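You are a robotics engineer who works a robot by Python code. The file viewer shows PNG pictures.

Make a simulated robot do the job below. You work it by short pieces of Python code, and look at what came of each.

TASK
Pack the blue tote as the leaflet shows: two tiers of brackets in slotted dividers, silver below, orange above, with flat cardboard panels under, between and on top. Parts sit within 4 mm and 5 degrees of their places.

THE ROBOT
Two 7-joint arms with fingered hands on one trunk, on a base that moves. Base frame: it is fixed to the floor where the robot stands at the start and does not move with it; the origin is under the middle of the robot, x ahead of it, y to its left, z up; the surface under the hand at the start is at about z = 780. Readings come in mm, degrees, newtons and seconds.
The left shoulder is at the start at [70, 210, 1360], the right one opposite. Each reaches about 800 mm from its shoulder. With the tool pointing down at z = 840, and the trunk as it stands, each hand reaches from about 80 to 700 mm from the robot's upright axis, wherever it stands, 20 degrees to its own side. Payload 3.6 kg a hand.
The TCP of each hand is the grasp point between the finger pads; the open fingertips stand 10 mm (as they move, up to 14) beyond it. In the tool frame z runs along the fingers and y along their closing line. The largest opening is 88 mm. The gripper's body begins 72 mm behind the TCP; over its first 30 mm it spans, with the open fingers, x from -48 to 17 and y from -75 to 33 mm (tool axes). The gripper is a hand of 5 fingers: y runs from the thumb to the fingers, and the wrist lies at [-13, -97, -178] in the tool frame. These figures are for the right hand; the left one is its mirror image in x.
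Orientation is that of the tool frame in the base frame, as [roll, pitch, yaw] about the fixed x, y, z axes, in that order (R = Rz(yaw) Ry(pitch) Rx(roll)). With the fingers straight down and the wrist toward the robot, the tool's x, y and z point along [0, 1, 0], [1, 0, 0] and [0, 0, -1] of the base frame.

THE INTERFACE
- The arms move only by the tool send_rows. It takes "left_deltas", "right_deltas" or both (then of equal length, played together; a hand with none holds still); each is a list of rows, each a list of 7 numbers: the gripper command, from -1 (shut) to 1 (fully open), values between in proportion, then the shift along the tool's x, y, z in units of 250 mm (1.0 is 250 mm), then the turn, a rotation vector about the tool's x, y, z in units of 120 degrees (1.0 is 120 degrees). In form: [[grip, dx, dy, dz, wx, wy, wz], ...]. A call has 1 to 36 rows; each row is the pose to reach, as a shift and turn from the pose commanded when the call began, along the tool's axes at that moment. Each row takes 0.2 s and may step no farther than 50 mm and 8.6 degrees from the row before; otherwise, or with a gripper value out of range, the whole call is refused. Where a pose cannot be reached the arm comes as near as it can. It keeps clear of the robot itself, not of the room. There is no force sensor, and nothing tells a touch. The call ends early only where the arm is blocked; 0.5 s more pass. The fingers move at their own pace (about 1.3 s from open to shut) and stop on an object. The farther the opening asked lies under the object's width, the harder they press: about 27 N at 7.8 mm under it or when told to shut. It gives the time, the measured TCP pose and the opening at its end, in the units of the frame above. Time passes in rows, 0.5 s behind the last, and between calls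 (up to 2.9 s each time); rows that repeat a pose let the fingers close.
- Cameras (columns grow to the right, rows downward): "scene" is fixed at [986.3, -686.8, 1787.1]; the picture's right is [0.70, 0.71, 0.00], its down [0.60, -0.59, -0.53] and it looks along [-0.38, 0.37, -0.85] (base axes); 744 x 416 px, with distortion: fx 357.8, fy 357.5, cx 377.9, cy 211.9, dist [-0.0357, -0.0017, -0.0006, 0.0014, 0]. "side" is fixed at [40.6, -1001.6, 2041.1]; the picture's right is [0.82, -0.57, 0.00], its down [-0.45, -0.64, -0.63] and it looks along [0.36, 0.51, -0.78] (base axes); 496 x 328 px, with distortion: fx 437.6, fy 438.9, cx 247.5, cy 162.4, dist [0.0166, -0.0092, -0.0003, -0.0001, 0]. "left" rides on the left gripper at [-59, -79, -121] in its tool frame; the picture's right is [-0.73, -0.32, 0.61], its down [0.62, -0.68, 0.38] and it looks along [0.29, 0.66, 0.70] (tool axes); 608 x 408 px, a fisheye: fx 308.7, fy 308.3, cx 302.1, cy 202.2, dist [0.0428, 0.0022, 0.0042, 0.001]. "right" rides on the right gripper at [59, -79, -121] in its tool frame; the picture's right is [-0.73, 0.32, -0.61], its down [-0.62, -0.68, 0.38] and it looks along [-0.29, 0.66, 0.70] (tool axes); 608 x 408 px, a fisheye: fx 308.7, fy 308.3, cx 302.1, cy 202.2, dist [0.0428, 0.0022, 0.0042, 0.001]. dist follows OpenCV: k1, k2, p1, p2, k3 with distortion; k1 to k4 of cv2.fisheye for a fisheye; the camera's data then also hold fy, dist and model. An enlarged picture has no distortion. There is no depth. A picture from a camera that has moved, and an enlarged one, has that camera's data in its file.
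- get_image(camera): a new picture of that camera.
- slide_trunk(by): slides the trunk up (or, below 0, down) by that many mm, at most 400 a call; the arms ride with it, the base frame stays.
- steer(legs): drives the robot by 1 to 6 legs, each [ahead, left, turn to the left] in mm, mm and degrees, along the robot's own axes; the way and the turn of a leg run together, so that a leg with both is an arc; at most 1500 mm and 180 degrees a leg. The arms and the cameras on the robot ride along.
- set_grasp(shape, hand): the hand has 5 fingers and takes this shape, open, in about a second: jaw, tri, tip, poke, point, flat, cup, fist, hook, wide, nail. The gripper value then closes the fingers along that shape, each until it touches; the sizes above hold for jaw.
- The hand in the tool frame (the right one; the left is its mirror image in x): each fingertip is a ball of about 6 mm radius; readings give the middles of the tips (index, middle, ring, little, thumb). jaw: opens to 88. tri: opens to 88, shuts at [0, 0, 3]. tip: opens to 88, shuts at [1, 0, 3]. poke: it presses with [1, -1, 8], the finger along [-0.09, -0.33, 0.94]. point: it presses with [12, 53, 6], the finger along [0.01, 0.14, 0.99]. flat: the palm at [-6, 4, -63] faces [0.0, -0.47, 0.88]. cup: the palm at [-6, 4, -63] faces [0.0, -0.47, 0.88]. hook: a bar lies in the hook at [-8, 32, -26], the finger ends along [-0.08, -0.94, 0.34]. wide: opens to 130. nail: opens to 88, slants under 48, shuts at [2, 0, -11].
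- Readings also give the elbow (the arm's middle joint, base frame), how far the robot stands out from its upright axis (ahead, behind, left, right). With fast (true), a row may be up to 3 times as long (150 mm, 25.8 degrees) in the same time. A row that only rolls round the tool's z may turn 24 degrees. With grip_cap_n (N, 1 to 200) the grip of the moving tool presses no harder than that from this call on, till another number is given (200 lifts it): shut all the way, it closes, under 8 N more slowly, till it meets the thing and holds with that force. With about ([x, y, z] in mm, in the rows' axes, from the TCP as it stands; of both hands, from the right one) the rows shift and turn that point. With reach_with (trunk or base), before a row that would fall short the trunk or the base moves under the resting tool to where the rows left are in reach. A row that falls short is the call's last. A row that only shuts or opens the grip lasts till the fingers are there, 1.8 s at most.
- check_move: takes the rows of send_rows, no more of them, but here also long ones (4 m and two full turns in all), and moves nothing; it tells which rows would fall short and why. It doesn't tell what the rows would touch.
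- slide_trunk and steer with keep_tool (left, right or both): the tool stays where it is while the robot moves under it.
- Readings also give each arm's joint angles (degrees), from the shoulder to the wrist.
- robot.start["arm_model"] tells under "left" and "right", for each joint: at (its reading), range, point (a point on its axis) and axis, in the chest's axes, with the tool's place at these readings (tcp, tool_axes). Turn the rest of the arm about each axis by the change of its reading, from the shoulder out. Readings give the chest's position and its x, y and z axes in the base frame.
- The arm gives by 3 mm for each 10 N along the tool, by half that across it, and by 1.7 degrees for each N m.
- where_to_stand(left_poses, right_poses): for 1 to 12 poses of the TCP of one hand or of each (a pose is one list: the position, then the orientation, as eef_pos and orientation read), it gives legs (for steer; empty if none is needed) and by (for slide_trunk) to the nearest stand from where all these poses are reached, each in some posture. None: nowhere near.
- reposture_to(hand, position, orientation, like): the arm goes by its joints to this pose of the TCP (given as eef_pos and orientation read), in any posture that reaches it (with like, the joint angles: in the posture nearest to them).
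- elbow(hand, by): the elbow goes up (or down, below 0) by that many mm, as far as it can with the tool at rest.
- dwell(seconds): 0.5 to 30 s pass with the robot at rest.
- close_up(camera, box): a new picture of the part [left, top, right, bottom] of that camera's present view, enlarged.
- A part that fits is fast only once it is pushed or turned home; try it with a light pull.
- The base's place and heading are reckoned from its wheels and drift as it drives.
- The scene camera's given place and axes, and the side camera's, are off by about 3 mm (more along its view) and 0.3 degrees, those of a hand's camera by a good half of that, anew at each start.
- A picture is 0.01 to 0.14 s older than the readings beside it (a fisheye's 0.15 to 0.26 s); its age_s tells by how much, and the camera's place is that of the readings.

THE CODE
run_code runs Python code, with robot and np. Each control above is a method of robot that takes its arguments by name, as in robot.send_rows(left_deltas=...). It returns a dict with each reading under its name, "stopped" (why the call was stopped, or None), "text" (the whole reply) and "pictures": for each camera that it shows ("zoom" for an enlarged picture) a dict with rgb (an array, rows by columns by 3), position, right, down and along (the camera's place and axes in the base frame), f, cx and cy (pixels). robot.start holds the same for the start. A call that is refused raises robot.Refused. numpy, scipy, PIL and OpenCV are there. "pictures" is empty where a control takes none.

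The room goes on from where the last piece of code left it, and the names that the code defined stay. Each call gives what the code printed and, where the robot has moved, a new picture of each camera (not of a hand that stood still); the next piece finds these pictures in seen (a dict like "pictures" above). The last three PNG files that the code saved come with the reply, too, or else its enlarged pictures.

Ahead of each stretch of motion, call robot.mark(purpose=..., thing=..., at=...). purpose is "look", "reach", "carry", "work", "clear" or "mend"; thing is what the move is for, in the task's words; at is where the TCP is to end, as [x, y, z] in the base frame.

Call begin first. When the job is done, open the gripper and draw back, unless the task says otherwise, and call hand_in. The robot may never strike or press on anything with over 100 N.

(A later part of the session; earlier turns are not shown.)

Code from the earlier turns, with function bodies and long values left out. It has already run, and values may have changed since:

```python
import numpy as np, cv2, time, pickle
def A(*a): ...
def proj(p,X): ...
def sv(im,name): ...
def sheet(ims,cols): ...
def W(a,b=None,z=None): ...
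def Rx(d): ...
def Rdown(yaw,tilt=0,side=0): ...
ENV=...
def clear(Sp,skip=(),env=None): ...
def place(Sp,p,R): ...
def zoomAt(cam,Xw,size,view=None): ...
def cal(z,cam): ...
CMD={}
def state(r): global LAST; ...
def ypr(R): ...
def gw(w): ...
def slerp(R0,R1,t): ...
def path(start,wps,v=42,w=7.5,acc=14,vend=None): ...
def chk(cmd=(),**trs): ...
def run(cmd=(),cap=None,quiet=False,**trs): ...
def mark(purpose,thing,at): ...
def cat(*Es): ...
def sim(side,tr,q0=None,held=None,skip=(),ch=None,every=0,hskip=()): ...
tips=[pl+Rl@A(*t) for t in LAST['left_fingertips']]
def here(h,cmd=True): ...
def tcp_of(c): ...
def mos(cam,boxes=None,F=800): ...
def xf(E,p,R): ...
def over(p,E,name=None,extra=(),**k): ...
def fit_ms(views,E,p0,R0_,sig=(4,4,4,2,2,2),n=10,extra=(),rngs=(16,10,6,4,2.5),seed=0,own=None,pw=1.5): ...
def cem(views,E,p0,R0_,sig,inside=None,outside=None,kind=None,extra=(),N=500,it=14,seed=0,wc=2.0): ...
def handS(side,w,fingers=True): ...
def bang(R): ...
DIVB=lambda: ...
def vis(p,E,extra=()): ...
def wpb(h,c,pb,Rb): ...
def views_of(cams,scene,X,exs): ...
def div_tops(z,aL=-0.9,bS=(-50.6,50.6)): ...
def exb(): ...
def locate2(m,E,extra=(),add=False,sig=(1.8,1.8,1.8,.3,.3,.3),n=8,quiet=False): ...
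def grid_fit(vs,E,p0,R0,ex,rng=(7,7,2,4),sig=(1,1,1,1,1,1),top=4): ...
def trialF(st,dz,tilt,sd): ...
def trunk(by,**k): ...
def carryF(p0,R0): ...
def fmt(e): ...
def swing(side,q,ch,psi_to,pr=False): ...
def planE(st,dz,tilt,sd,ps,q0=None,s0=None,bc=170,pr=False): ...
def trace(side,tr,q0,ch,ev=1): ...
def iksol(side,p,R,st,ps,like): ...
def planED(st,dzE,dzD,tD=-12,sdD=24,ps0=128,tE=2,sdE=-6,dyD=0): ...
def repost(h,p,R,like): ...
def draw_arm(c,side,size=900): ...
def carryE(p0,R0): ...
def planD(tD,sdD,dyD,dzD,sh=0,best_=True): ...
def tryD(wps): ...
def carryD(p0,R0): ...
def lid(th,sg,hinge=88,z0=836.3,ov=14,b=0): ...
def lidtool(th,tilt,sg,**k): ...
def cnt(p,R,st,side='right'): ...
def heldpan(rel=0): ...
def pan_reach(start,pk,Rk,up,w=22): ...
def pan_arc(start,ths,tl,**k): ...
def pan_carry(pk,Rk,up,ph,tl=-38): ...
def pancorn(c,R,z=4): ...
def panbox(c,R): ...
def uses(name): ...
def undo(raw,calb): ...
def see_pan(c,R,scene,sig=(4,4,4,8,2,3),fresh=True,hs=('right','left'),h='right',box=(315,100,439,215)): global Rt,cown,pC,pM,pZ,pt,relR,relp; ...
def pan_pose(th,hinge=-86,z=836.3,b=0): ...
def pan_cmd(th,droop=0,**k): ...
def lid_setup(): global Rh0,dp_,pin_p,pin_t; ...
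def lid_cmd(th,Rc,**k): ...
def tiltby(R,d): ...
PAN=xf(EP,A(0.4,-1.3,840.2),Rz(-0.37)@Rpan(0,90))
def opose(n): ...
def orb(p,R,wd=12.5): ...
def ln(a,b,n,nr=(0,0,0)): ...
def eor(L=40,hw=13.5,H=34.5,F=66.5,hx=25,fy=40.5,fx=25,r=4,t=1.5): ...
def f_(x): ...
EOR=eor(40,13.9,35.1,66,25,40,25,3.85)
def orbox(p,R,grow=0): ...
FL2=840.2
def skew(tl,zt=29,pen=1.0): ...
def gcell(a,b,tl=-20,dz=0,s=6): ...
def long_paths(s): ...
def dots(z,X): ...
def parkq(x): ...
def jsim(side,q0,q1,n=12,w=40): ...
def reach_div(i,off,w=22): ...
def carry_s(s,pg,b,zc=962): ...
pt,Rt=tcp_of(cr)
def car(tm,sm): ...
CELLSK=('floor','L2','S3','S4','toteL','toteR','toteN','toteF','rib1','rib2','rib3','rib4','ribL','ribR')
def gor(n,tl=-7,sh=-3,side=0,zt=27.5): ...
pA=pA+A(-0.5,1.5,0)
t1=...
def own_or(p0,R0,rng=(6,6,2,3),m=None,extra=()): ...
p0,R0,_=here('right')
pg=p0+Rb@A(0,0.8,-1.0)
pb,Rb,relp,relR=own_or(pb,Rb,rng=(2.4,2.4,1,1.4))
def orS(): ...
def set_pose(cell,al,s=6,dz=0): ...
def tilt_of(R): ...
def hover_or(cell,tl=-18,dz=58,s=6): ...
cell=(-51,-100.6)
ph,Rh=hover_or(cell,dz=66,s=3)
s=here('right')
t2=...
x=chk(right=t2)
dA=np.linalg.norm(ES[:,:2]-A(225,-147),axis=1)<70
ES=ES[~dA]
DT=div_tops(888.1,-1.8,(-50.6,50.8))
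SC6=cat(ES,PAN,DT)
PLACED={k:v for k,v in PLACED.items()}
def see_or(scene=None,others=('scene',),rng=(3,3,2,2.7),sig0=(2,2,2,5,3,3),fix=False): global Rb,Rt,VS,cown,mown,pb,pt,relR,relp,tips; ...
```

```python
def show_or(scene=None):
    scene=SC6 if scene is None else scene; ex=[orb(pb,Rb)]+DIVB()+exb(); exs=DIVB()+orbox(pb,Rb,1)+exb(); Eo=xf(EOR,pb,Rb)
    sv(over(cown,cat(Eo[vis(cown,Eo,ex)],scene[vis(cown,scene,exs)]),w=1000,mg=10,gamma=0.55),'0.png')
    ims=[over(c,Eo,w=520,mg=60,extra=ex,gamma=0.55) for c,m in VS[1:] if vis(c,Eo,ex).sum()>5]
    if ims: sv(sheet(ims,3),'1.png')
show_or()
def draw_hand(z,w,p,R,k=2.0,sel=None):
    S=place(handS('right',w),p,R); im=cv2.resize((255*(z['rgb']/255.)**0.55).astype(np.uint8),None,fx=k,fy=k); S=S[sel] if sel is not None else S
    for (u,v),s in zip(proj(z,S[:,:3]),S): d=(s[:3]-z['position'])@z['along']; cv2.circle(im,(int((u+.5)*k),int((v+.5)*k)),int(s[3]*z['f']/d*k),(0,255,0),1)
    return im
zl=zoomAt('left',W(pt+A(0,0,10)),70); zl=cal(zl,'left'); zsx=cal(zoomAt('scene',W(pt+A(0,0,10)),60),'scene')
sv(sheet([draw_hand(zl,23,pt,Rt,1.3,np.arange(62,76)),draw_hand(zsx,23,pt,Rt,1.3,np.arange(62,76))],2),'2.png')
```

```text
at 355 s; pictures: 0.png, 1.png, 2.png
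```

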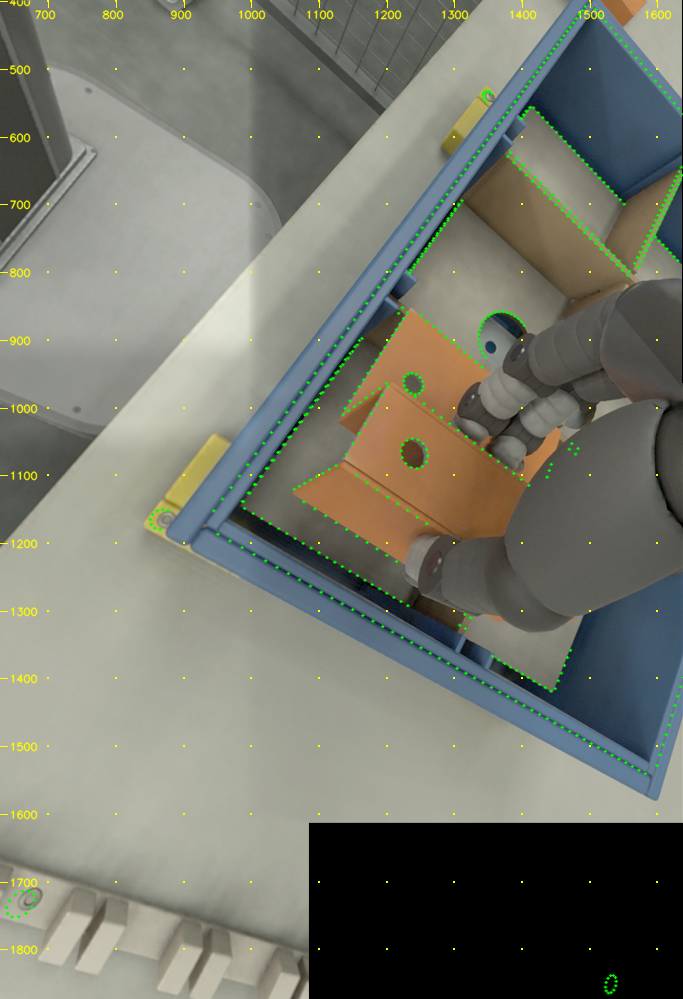

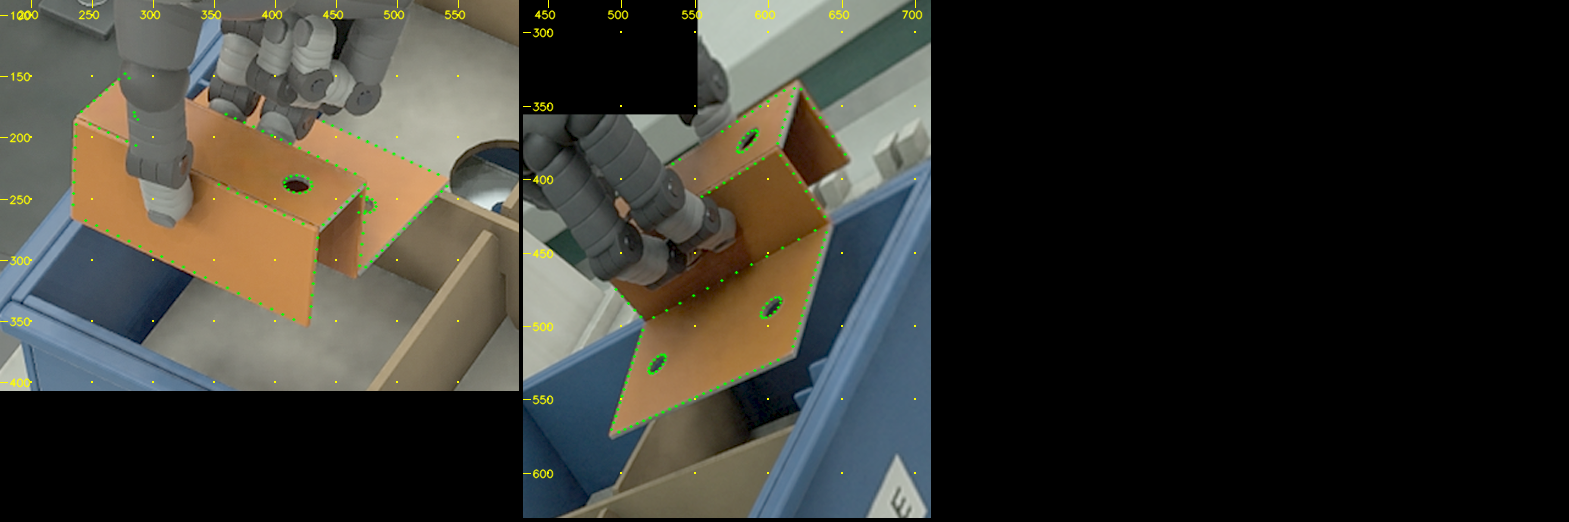

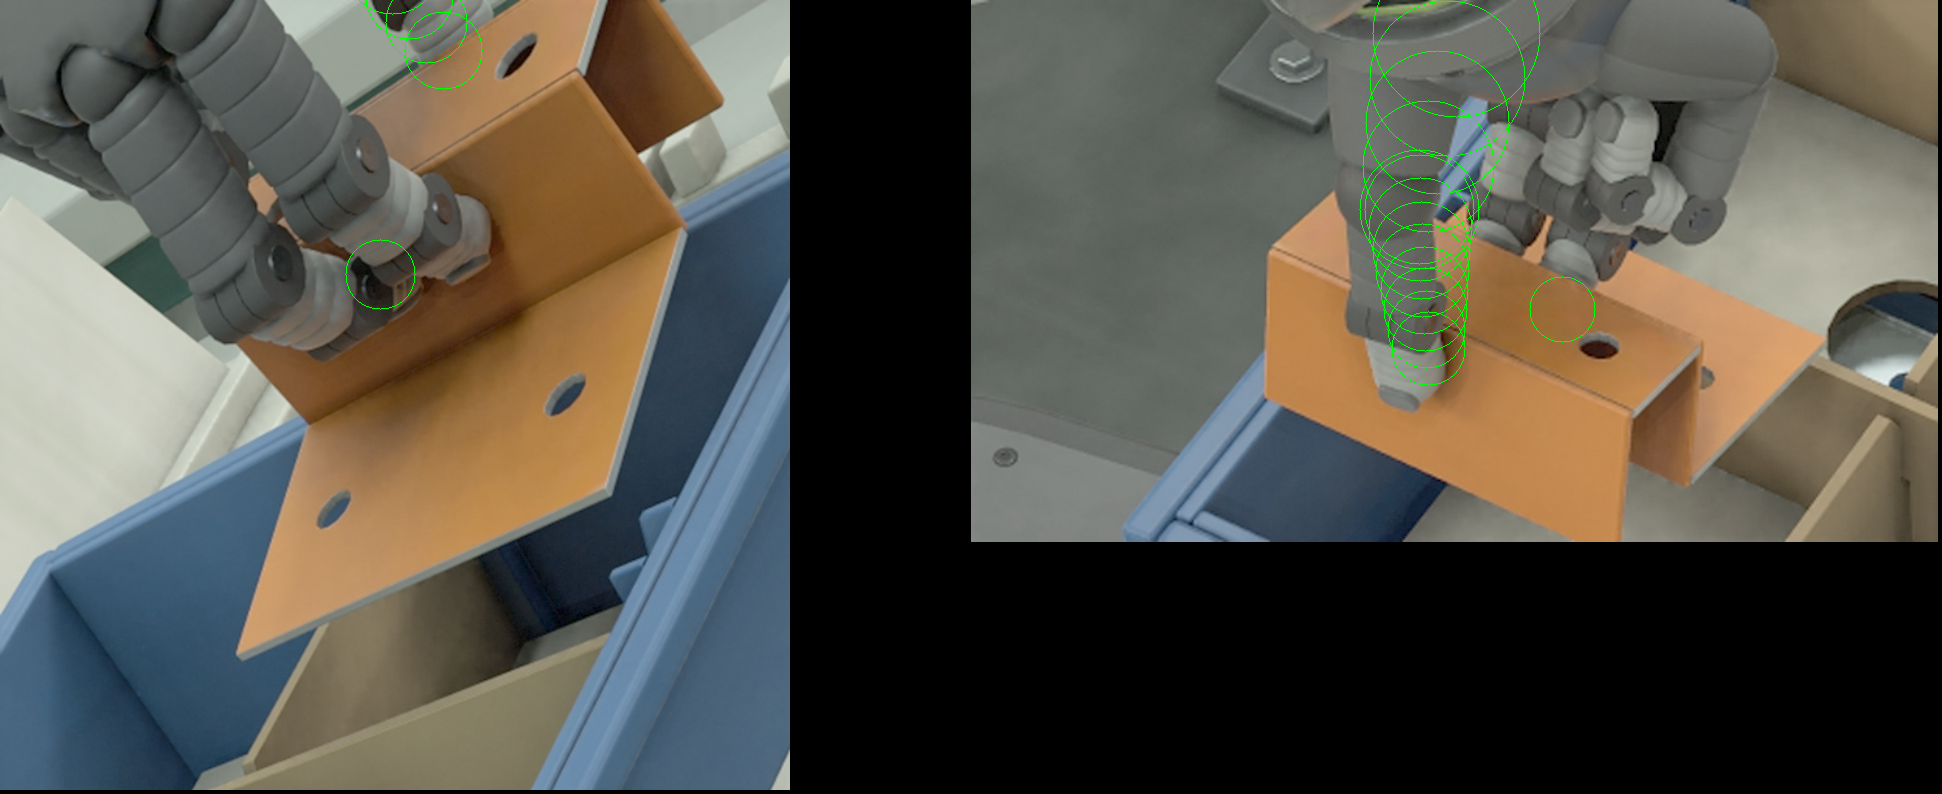

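```python
def planeview(c,m,o,ex,ey,xr,yr,k=8):
    xs=np.arange(xr[0],xr[1],1/k); ys=np.arange(yr[0],yr[1],1/k); X=o+xs[None,:,None]*ex+ys[:,None,None]*ey; uv=proj(c,X.reshape(-1,3)).reshape(len(ys),len(xs),2).astype(np.float32)
    im=cv2.remap((255*(m['rgb']/255.)**0.5).astype(np.uint8),uv[...,0],uv[...,1],cv2.INTER_LINEAR)
    for x in np.arange(np.ceil(xr[0]/10)*10,xr[1],10):
        cv2.putText(im,'%d'%x,(int((x-xr[0])*k)-10,14),0,0.45,(255,255,0),1)
        for y in np.arange(np.ceil(yr[0]/10)*10,yr[1],10): cv2.circle(im,(int((x-xr[0])*k),int((y-yr[0])*k)),2,(255,255,0),-1)
    for y in np.arange(np.ceil(yr[0]/10)*10,yr[1],10): cv2.putText(im,'%d'%y,(2,int((y-yr[0])*k)+4),0,0.45,(255,255,0),1)
    return im
zt_=cal(zoomAt('right',W(pt+Rt@A(0,-22,-20)),130),'right'); c0=cal(mown,'right'); p_,R_=tcp_of(c0)
im=planeview(c0,mown,p_,R_[:,1],R_[:,2],(-70,30),(-80,25))
tp=np.array(LAST['right_fingertips']); print(tp); cv2.circle(im,(int((tp[4,1]+70)*8),int((tp[4,2]+80)*8)),4,(255,0,0),-1)
for s in handS('right',23)[62:76]: cv2.circle(im,(int((s[1]+70)*8),int((s[2]+80)*8)),3,(0,255,0),-1)
sv(im,'0.png')
z1=cal(zoomAt('side',W(pt+A(0,0,10)),50),'side'); sv(cv2.resize((255*(z1['rgb']/255.)**0.55).astype(np.uint8),None,fx=1.5,fy=1.5),'1.png')
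```

```text
[[  8.1  16.9   4.3]
 [ -6.5  17.2   3. ]
 [-21.3  -3.9 -54.7]
 [-30.7  -5.2 -58.8]
 [ -0.6 -18.4   3.2]]
at 355 s; pictures: 0.png, 1.png
```

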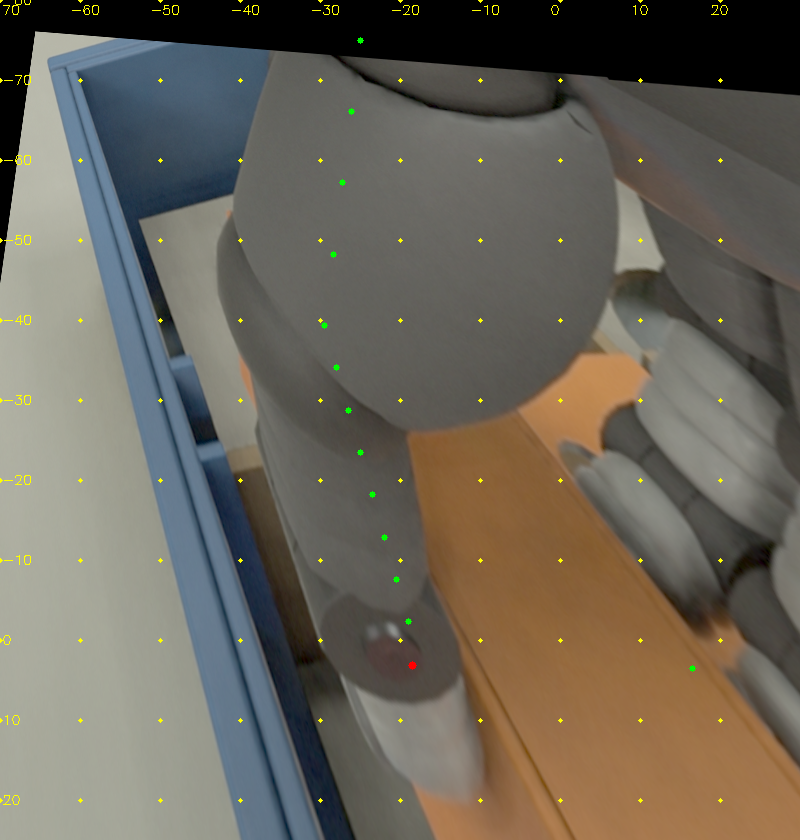

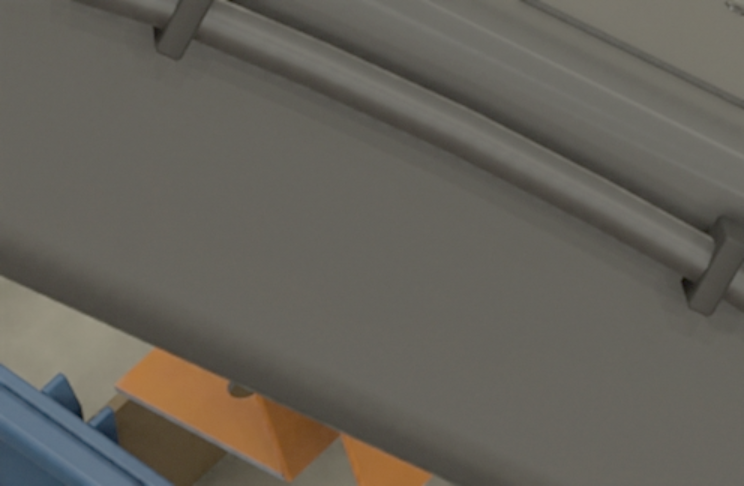

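```python
def wpo(cell,al,s,dz): return wpb('right',cown,*set_pose(cell,al,s,dz))
def rows_via(ws,ns,g=-1):
    out=[]; cur=here('right'); cur=(cur[0],cur[1],cur[2] if g is None else g)
    for w_,n in zip(ws,ns):
        nx=(w_[0],w_[1],w_[2] if len(w_)>2 else cur[2])
        for t in np.linspace(0,1,n+1)[1:]: out.append((cur[0]+(nx[0]-cur[0])*t,slerp(cur[1],nx[1],t),cur[2]+(nx[2]-cur[2])*t))
        cur=nx
    return out
def true_of(p,R): return p+(pt-CMD['right'][0]),(Rt@CMD['right'][1].T)@R
def cellchk(t,w=23,held=True):
    e={k:v for k,v in ENV.items() if k in CELLSK}; o=[]
    for p,R,g in t:
        p,R=true_of(p,R); o.append((clear(place(handS('right',w if g==-1 else (g+1)*44),p,R),env=e),clear(place(place(orS(),relp,relR),p,R),env={k:v for k,v in e.items() if k!='floor'}) if held else None))
    print('hand',[x[0] for x in o]); 
    if held: print('held',[x[1] for x in o])
cell=(-50.6,-100.6); al=21+ypr(relR.T)[1]; print(al)
t=rows_via([wpo(cell,al-1.5,2.5,60),wpo(cell,al,2.5,45),wpo(cell,al,3.5,18),wpo(cell,al,5.5,6),wpo(cell,al,6,2.5)],[1,1,2,1,1]); print([x[0].round(1).tolist() for x in t],ypr(t[-1][1]).round(1)); cellchk(t); sim('right',t); x=chk(right=t)
```

```text
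16.49149042929347
[[-53.2, -111.8, 940.9], [-53.2, -110.7, 927.3], [-53.2, -110.2, 913.8], [-53.2, -109.7, 900.3], [-53.2, -107.7, 888.3], [-53.2, -107.2, 884.8]] [ 88.3 -21.2  -1. ]
hand [(42.1, 'toteR'), (31.3, 'toteR'), (21.7, 'toteR'), (16.6, 'toteR'), (9.6, 'S4'), (6.7, 'S4')]
held [(3.6, 'rib4'), (3.6, 'rib4'), (3.5, 'rib4'), (3.4, 'rib4'), (2.6, 'S4'), (2.1, 'S4')]
right 6 rows arm (133.0, 'toteR')@5 self (195.2, 'chest')@0 hand (13.4, 'S4')@5 held - short 0.0 psi [85, 84, 84, 84, 83, 83] end [ 26.  53. -73. 106.  49. -52. -27.]
check(6 rows): every row is in reach
at 355 s; pictures: scene, side
```

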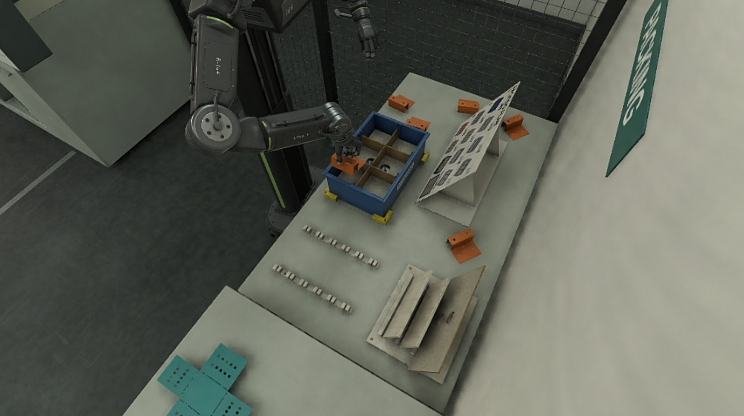

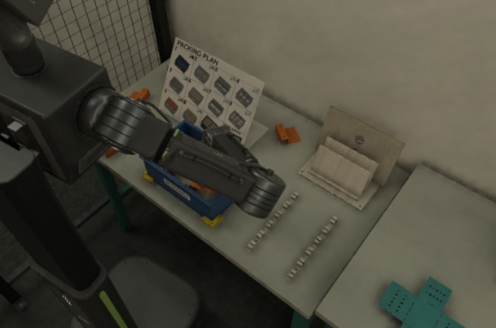

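```python
r=run(cmd=('right',),right=t); see_or(others=('scene',),sig0=(1.5,1.5,1.5,3,2,2)); show_or()
```

```text
t 356.6 stopped None stand [-396.8   50.2    8.2 1404.1]
  right [ -55.  -106.6  884.7] [ 88.3 -21.   -1. ] w 22.1 q [ 25.  53. -73. 107.  49. -52. -26.] psi 84
   err [-1.8  0.6 -0.1] [ 0.17  0.05 -0.01]
scores [84, 84, 83, 83, 76, 64] fit [-0.    0.23  0.04  0.11 -0.12  0.23] sd [0.09 0.14 0.22 0.08 0.14 0.11] n [114] inl 0.72 med 0.49
cam [-0.71 -1.08 -1.15  0.47  0.19  0.11] scores [231, 231, 230, 230, 214] of 548
own [ -51.5 -115.5  860. ] [  1.1 -15.9   0.1]
scores [157, 156, 156, 90] fit [-0.33 -0.36  0.05 -0.13  0.43 -0.46] sd [0.06 0.08 0.1  0.07 0.09 0.07] n [110, 106] inl 0.75 med 0.52
true-cmd [-1.9  1.4  0.9] ridge [ -51.8 -115.8  860.1] [  0.6 -16.   -0.2] tilt 16.0 edge [[-92.5, -52.8, 842.1], [-12.5, -52.0, 841.8]] 
 hand in it [-3.3  2.6 27.3] [88.  -4.7 -0.5] tips [[-10.8, 18.7, 21.5], [3.8, 19.3, 23.0], [-4.5, -16.6, 25.8]]
at 357 s; pictures: scene, right, side, 0.png, 1.png
```

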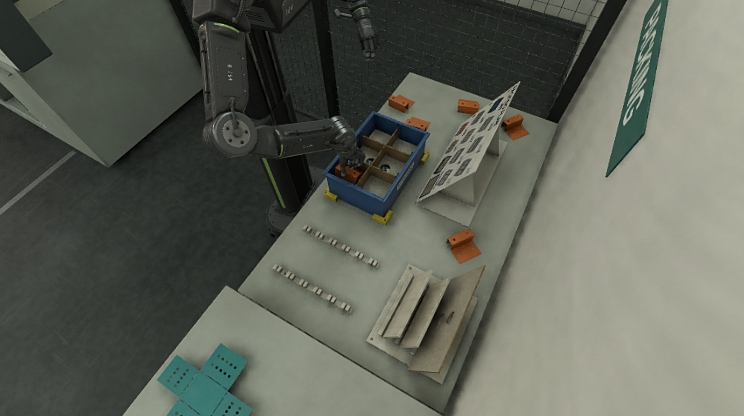

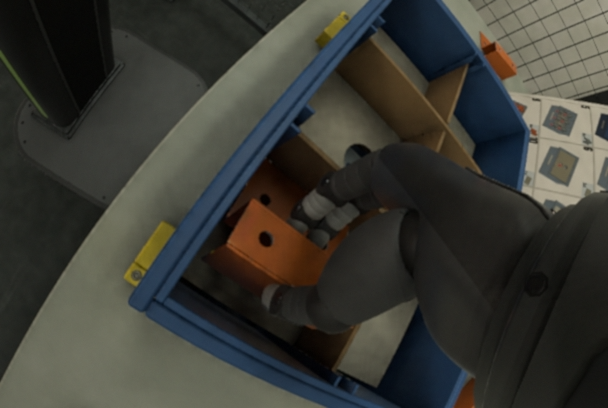

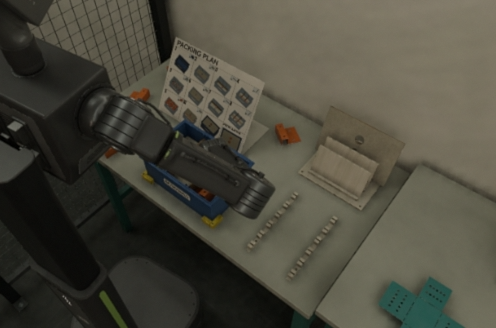

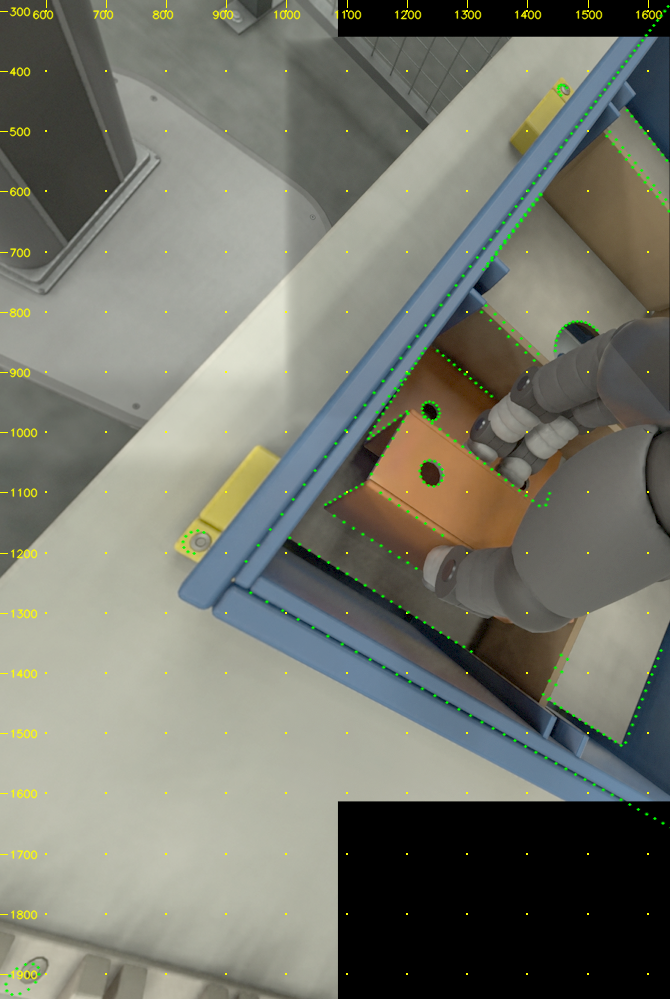

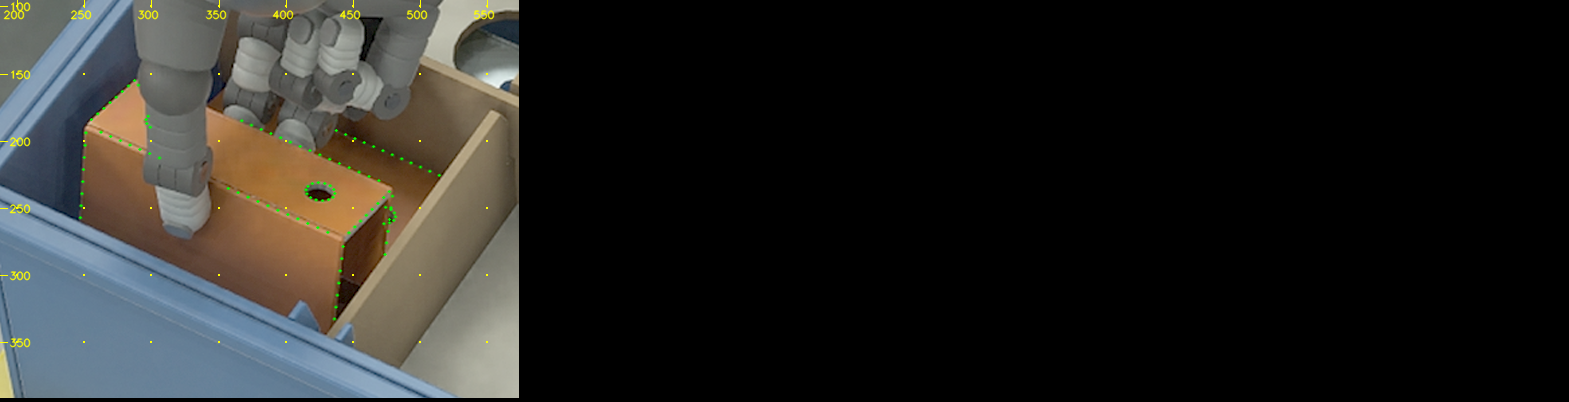

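```python
def arc_rows(cell,s=7,n=5,roll=0.8,dyaw=True):
    tb=tips[2].copy(); tt=relp+relR@tb; al0=tilt_of(Rb); Rq=Rx(-al0)@relR.T   # squared true hand orientation
    dp=pt-CMD['right'][0]; dR=Rt@CMD['right'][1].T; out=[]
    def at(al,dz,k): p,R=set_pose(cell,al,s,dz); return (p+R@(tb+A(0,0,roll*k))-Rq@tt-dp,dR.T@Rq,-1)
    out.append(at(al0,1.0,0))
    for k in list(np.linspace(0,1,n)[1:-1]**0.9)+[0.93,1.0]: out.append(at(al0*(1-k),-0.2,k))
    return out
t=arc_rows(cell,7); print([x[0].round(1).tolist() for x in t],ypr(t[-1][1]).round(1)); cellchk(t,25,False); sim('right',t)
r=run(cmd=('right',),right=t,cap=7)
pe,Re=set_pose(cell,0,7,0); pt_,Rt_=true_of(*CMD['right'][:2]) if 0 else tcp_of(cal(mos('right'),'right')); relp,relR=Rt_.T@(pe-A(-1.9,1.4,0.9)-pt_),Rt_.T@Re
see_or(others=('scene',),sig0=(2,2,2,3,2,2)); show_or()
```

```text
[[-52.0, -108.4, 884.0], [-52.0, -111.9, 877.1], [-52.0, -114.6, 871.9], [-52.0, -116.8, 866.9], [-52.0, -118.1, 863.4], [-52.0, -118.7, 861.8]] [ 87.7 -21.2  -1.3]
hand [(5.5, 'S4'), (5.4, 'S4'), (7.8, 'S4'), (9.7, 'toteR'), (7.9, 'floor'), (6.4, 'floor')]
right 6 rows arm (109.8, 'toteR')@5 self (205.7, 'chest')@5 hand (5.2, 'L2')@5 held - short 0.1 psi [83, 84, 85, 85, 85, 85] end [ 24.  52. -74. 101.  50. -48. -29.]
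t 358.2 stopped None stand [-396.8   50.3    8.2 1405.6]
  right [ -51.4 -117.1  863.8] [ 87.6 -20.7  -1.2] w 25.2 q [ 24.  53. -74. 102.  50. -48. -29.] psi 86
   err [0.6 1.6 1.9] [ 0.46  0.06 -0.15]
scores [83, 83, 77, 75, 75, 65] fit [-0.24 -0.26  0.39 -0.3   0.16 -0.53] sd [0.1  0.1  0.23 0.09 0.14 0.12] n [104] inl 0.87 med 0.36
cam [ 1.59 -1.46 -1.49  0.67 -0.47  0.32] scores [118, 115, 114, 113, 113] of 481
own [ -50.8 -121.1  840.7] [ 0.  -0.4 -0.5]
scores [137, 136, 100, 99] fit [-0.16 -0.2   0.49 -0.05  0.02 -0.14] sd [0.07 0.07 0.12 0.08 0.11 0.08] n [103, 84] inl 0.78 med 0.48
true-cmd [-2.2  2.3  1.5] ridge [ -51.  -121.3  841.2] [-0.1 -0.4 -0.6] tilt 0.4 edge [[-90.9, -55.2, 841.1], [-10.9, -55.3, 840.3]] 
 hand in it [-3.5  4.7 22. ] [ 88.  -20.4  -1. ] tips [[-9.8, 18.6, 13.5], [4.2, 19.5, 14.3], [-4.5, -16.6, 26.0]]
at 358 s; pictures: scene, right, side, 0.png, 1.png
```

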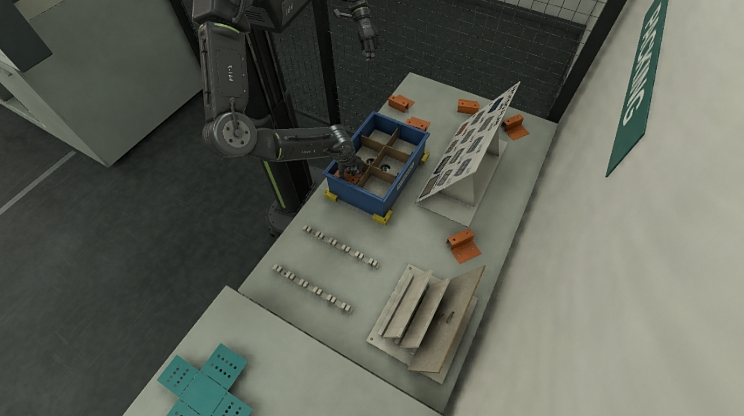

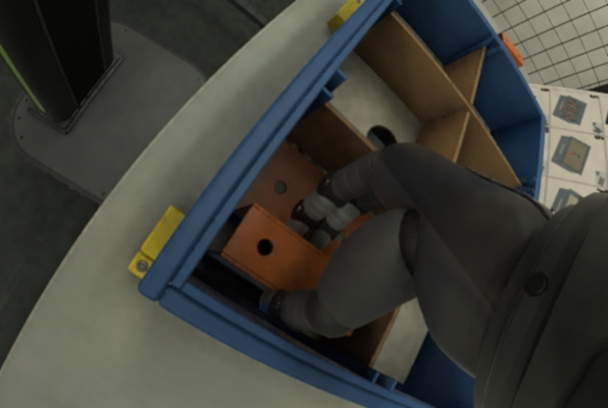

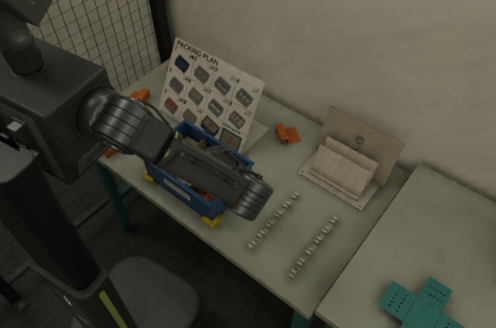

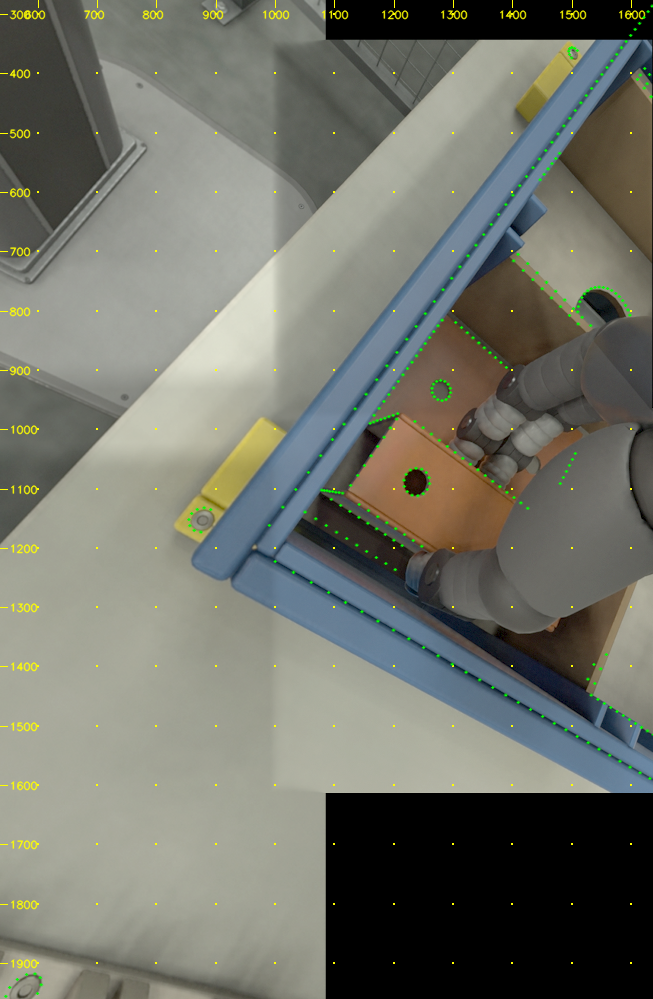

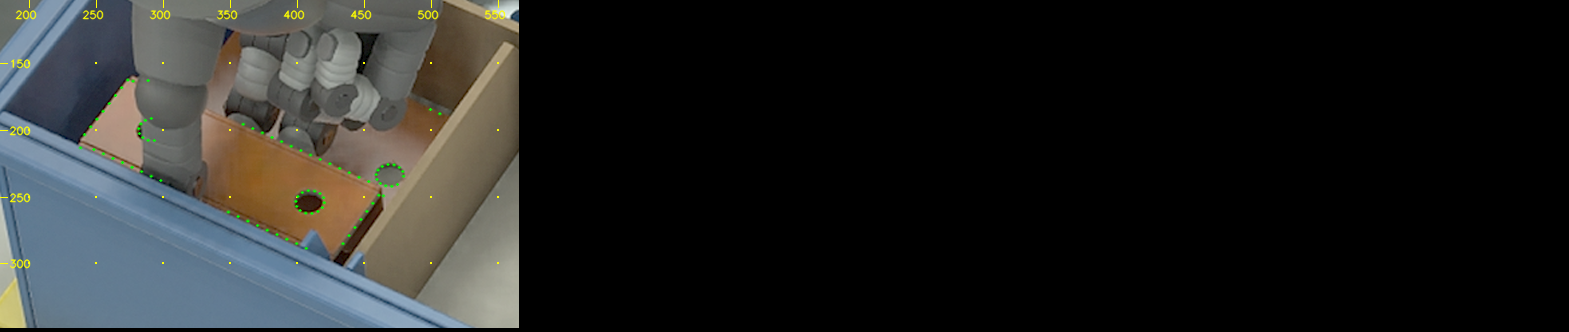

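```python
def tipT(w): return A(0,-(w/2+7.3),3.2),A(0,w/2+6.1,3.4)
def nudge_rows(cell,off,tl2=-26,w1=33.5,w2=22,extra=0.2):
    """off: unloaded true-cmd offset. Uses the last see_or."""
    dR=Rt@CMD['right'][1].T; bias=(tips[:2,1].mean()+tips[2,1])/2; s0=pb[1]+26-cell[1]
    th0=pb+Rb@tips[2]; th0[0]=(pb+Rb@tips[:2].mean(0))[0]; R1=Rt; R2=Rdown(90,tl2); w0=LAST['right_width']; wm=(w0+w1)/2
    byth=lambda x,R,w:(x-R@tipT(w)[0]-off,dR.T@R,gw(w)); byfi=lambda x,R,w:(x-R@tipT(w)[1]-off,dR.T@R,gw(w))
    up=lambda z,dy=-0.8:A(th0[0],th0[1]+dy,FL2+z); z0=th0[2]-FL2
    rows=[byth(up(z0,0),R1,wm),byth(up(z0+1),R1,w1),byth(up(z0+8),slerp(R1,R2,0.5),w1),byth(up(42),R2,w1),byth(up(45.5),R2,w1)]
    f0=rows[-1][0]+off+R2@tipT(w1)[1]; yb=cell[1]-26+14+bias+6-extra; f1=A(f0[0],yb,FL2+29); print('s0 %.1f bias %.1f'%(s0,bias),'fingers',f0.round(1),f1.round(1))
    rows+=[byfi(f0+(f1-f0)*A(1,k,kz),R2,w) for k,kz,w in ((0.3,0.6,28),(0.65,1,w2),(0.9,1,w2),(1,1,w2))]
    return rows
offU=A(-2,1.6,0.9); t=nudge_rows(cell,offU)
for p,R,g in t: w=(g+1)*44; print(p.round(1),ypr(R).round(1),round(w,1),'thumb',(p+offU+R@tipT(w)[0]).round(1),'fing',(p+offU+R@tipT(w)[1]).round(1))
cellchk(t,25,False); sim('right',t); x=chk(right=t)
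```

```text
s0 5.3 bias 1.2 fingers [-53.6 -96.4 865. ] [ -53.6 -105.6  869.2]
[ -50.9 -117.6  861.7] [ 87.7 -21.2  -1.3] 29.4 thumb [ -53.7 -137.7  867.6] fing [-52.1 -97.9 851.9]
[ -50.9 -116.5  862. ] [ 87.7 -21.2  -1.3] 33.5 thumb [ -53.7 -138.5  868.6] fing [-52.  -94.8 851.5]
[ -51.2 -116.8  867.9] [ 88.6 -23.7  -1.1] 33.5 thumb [ -53.7 -138.5  875.6] fing [-52.7 -95.6 856.5]
[ -51.6 -117.1  873.6] [ 89.5 -26.3  -0.9] 33.5 thumb [ -53.8 -138.5  882.3] fing [-53.4 -96.5 861.4]
[ -51.6 -117.1  877.1] [ 89.5 -26.3  -0.9] 33.5 thumb [ -53.8 -138.5  885.8] fing [-53.4 -96.5 864.9]
[ -51.6 -117.4  878.5] [ 89.5 -26.3  -0.9] 28.0 thumb [ -53.7 -136.3  885.9] fing [-53.4 -99.3 867.4]
[ -51.6 -117.9  878.9] [ 89.5 -26.3  -0.9] 22.0 thumb [ -53.7 -134.1  885. ] fing [ -53.5 -102.5  869.1]
[ -51.6 -120.2  878.9] [ 89.5 -26.3  -0.9] 22.0 thumb [ -53.7 -136.4  885. ] fing [ -53.5 -104.7  869.1]
[ -51.6 -121.1  878.9] [ 89.5 -26.3  -0.9] 22.0 thumb [ -53.7 -137.3  885. ] fing [ -53.5 -105.7  869.1]
hand [(6.0, 'floor'), (5.6, 'floor'), (5.7, 'S4'), (5.4, 'S4'), (5.5, 'S4'), (7.5, 'S4'), (10.0, 'S4'), (9.0, 'toteR'), (8.1, 'toteR')]
right 9 rows arm (109.7, 'toteR')@0 self (202.8, 'chest')@3 hand (3.9, 'floor')@1 held - short 0.0 psi [86, 85, 84, 82, 82, 82, 83, 83, 83] end [ 26.  52. -74. 104.  47. -56. -27.]
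check(9 rows): every row is in reach
at 358 s; pictures: scene, side
```

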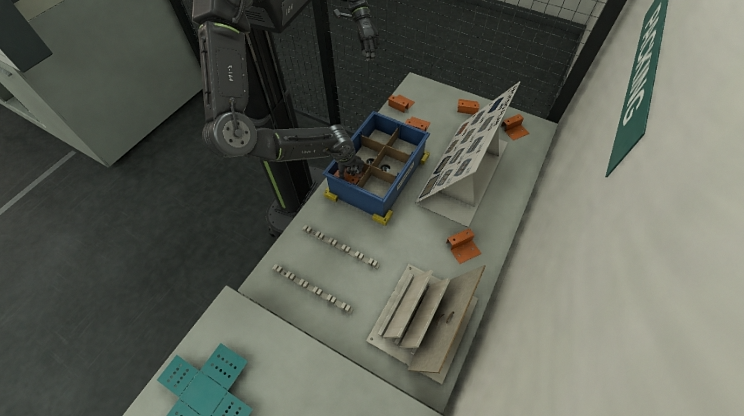

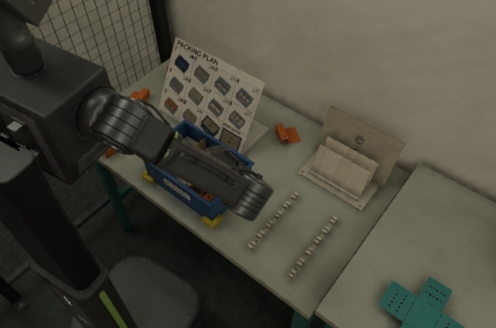

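```python
mark('work','first orange bracket, nudged to the middle of its cell',t[-1][0]); r=run(cmd=('right',),right=t)
def see_flat(cell,s=0,others=('scene',),scene=None):
    global cown,mown,pt,Rt,pb,Rb,VS,tips,relp,relR
    scene=SC6 if scene is None else scene; p,R=set_pose(cell,0,s,0); mown=mos('right'); exs=DIVB()+orbox(p,R,2)+exb(); cown=locate2(mown,scene,extra=exs,sig=(2,2,2,.35,.35,.35),n=10); pt,Rt=tcp_of(cown)
    VS=[(cown,mown)]+views_of(others,scene,p+A(0,20,20),exs); ex=[orb(p,R,10)]+DIVB()+exb(); res=[]
    for v in VS:
        if vis(v[0],xf(EOR,p,R),ex).sum()>25:
            p1,R1=grid_fit([v],EOR,p,R,ex,(4,6,0.01,2.7),sig=(1,1,.3,.2,.2,1)); res.append((p1,R1)); print('  view',v[0]['cam'],'centre',(p1+R1@A(0,26,0)).round(1),bang(R1).round(1))
    p,R=res[0]; ex=[orb(p,R)]+DIVB()+exb(); pb,Rb=fit_ms(VS,EOR,p,R,sig=(1,1,.4,.3,.3,1),n=4,extra=ex,rngs=(6,4,2.5),pw=1); relp,relR=Rt.T@(pb-pt),Rt.T@Rb
    tips=np.array([relR.T@(A(*x)-relp) for x in np.array(LAST['right_fingertips'])[[0,1,4]]]); c=pb+Rb@A(0,26,0)
    print('true-cmd',(pt-CMD['right'][0]).round(1),'CENTRE',c.round(1),'off',(c[:2]-A(*cell)).round(1),bang(Rb).round(1),'tips',tips.round(1).tolist()); show_or(scene)
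see_flat(cell)
```

```text
t 360.8 stopped None stand [-396.8   50.3    8.2 1404.5]
  right [ -51.8 -120.9  878.3] [ 89.4 -26.   -1. ] w 21.3 q [ 26.  52. -74. 105.  46. -56. -26.] psi 84
   err [-0.1  0.2 -0.6] [ 0.31 -0.09 -0.04]
cam [-0.46 -0.91  0.66  0.34 -0.02  0.09] scores [169, 168, 168, 168, 168] of 536
grid [88, 88, 72, 60]
  view right centre [ -49.9 -100.9  841.1] [ 1.  -0.1 -0.1]
grid [60, 60, 59, 50]
  view scene centre [ -50.8 -100.7  840.2] [ 0.5 -0.  -0.1]
scores [120, 120, 115, 92] fit [-0.48 -0.34  0.16 -0.02  0.1  -0.57] sd [0.07 0.07 0.13 0.08 0.13 0.08] n [99, 76] inl 0.72 med 0.52
true-cmd [-1.3  1.3 -0.9] CENTRE [ -50.1 -101.2  841.2] off [ 0.5 -0.6] [ 0.4 -0.1 -0.2] tips [[-10.4, 21.3, 25.7], [4.7, 21.6, 26.8], [-3.2, -9.2, 43.9]]
at 361 s; pictures: scene, right, side, 0.png, 1.png
```

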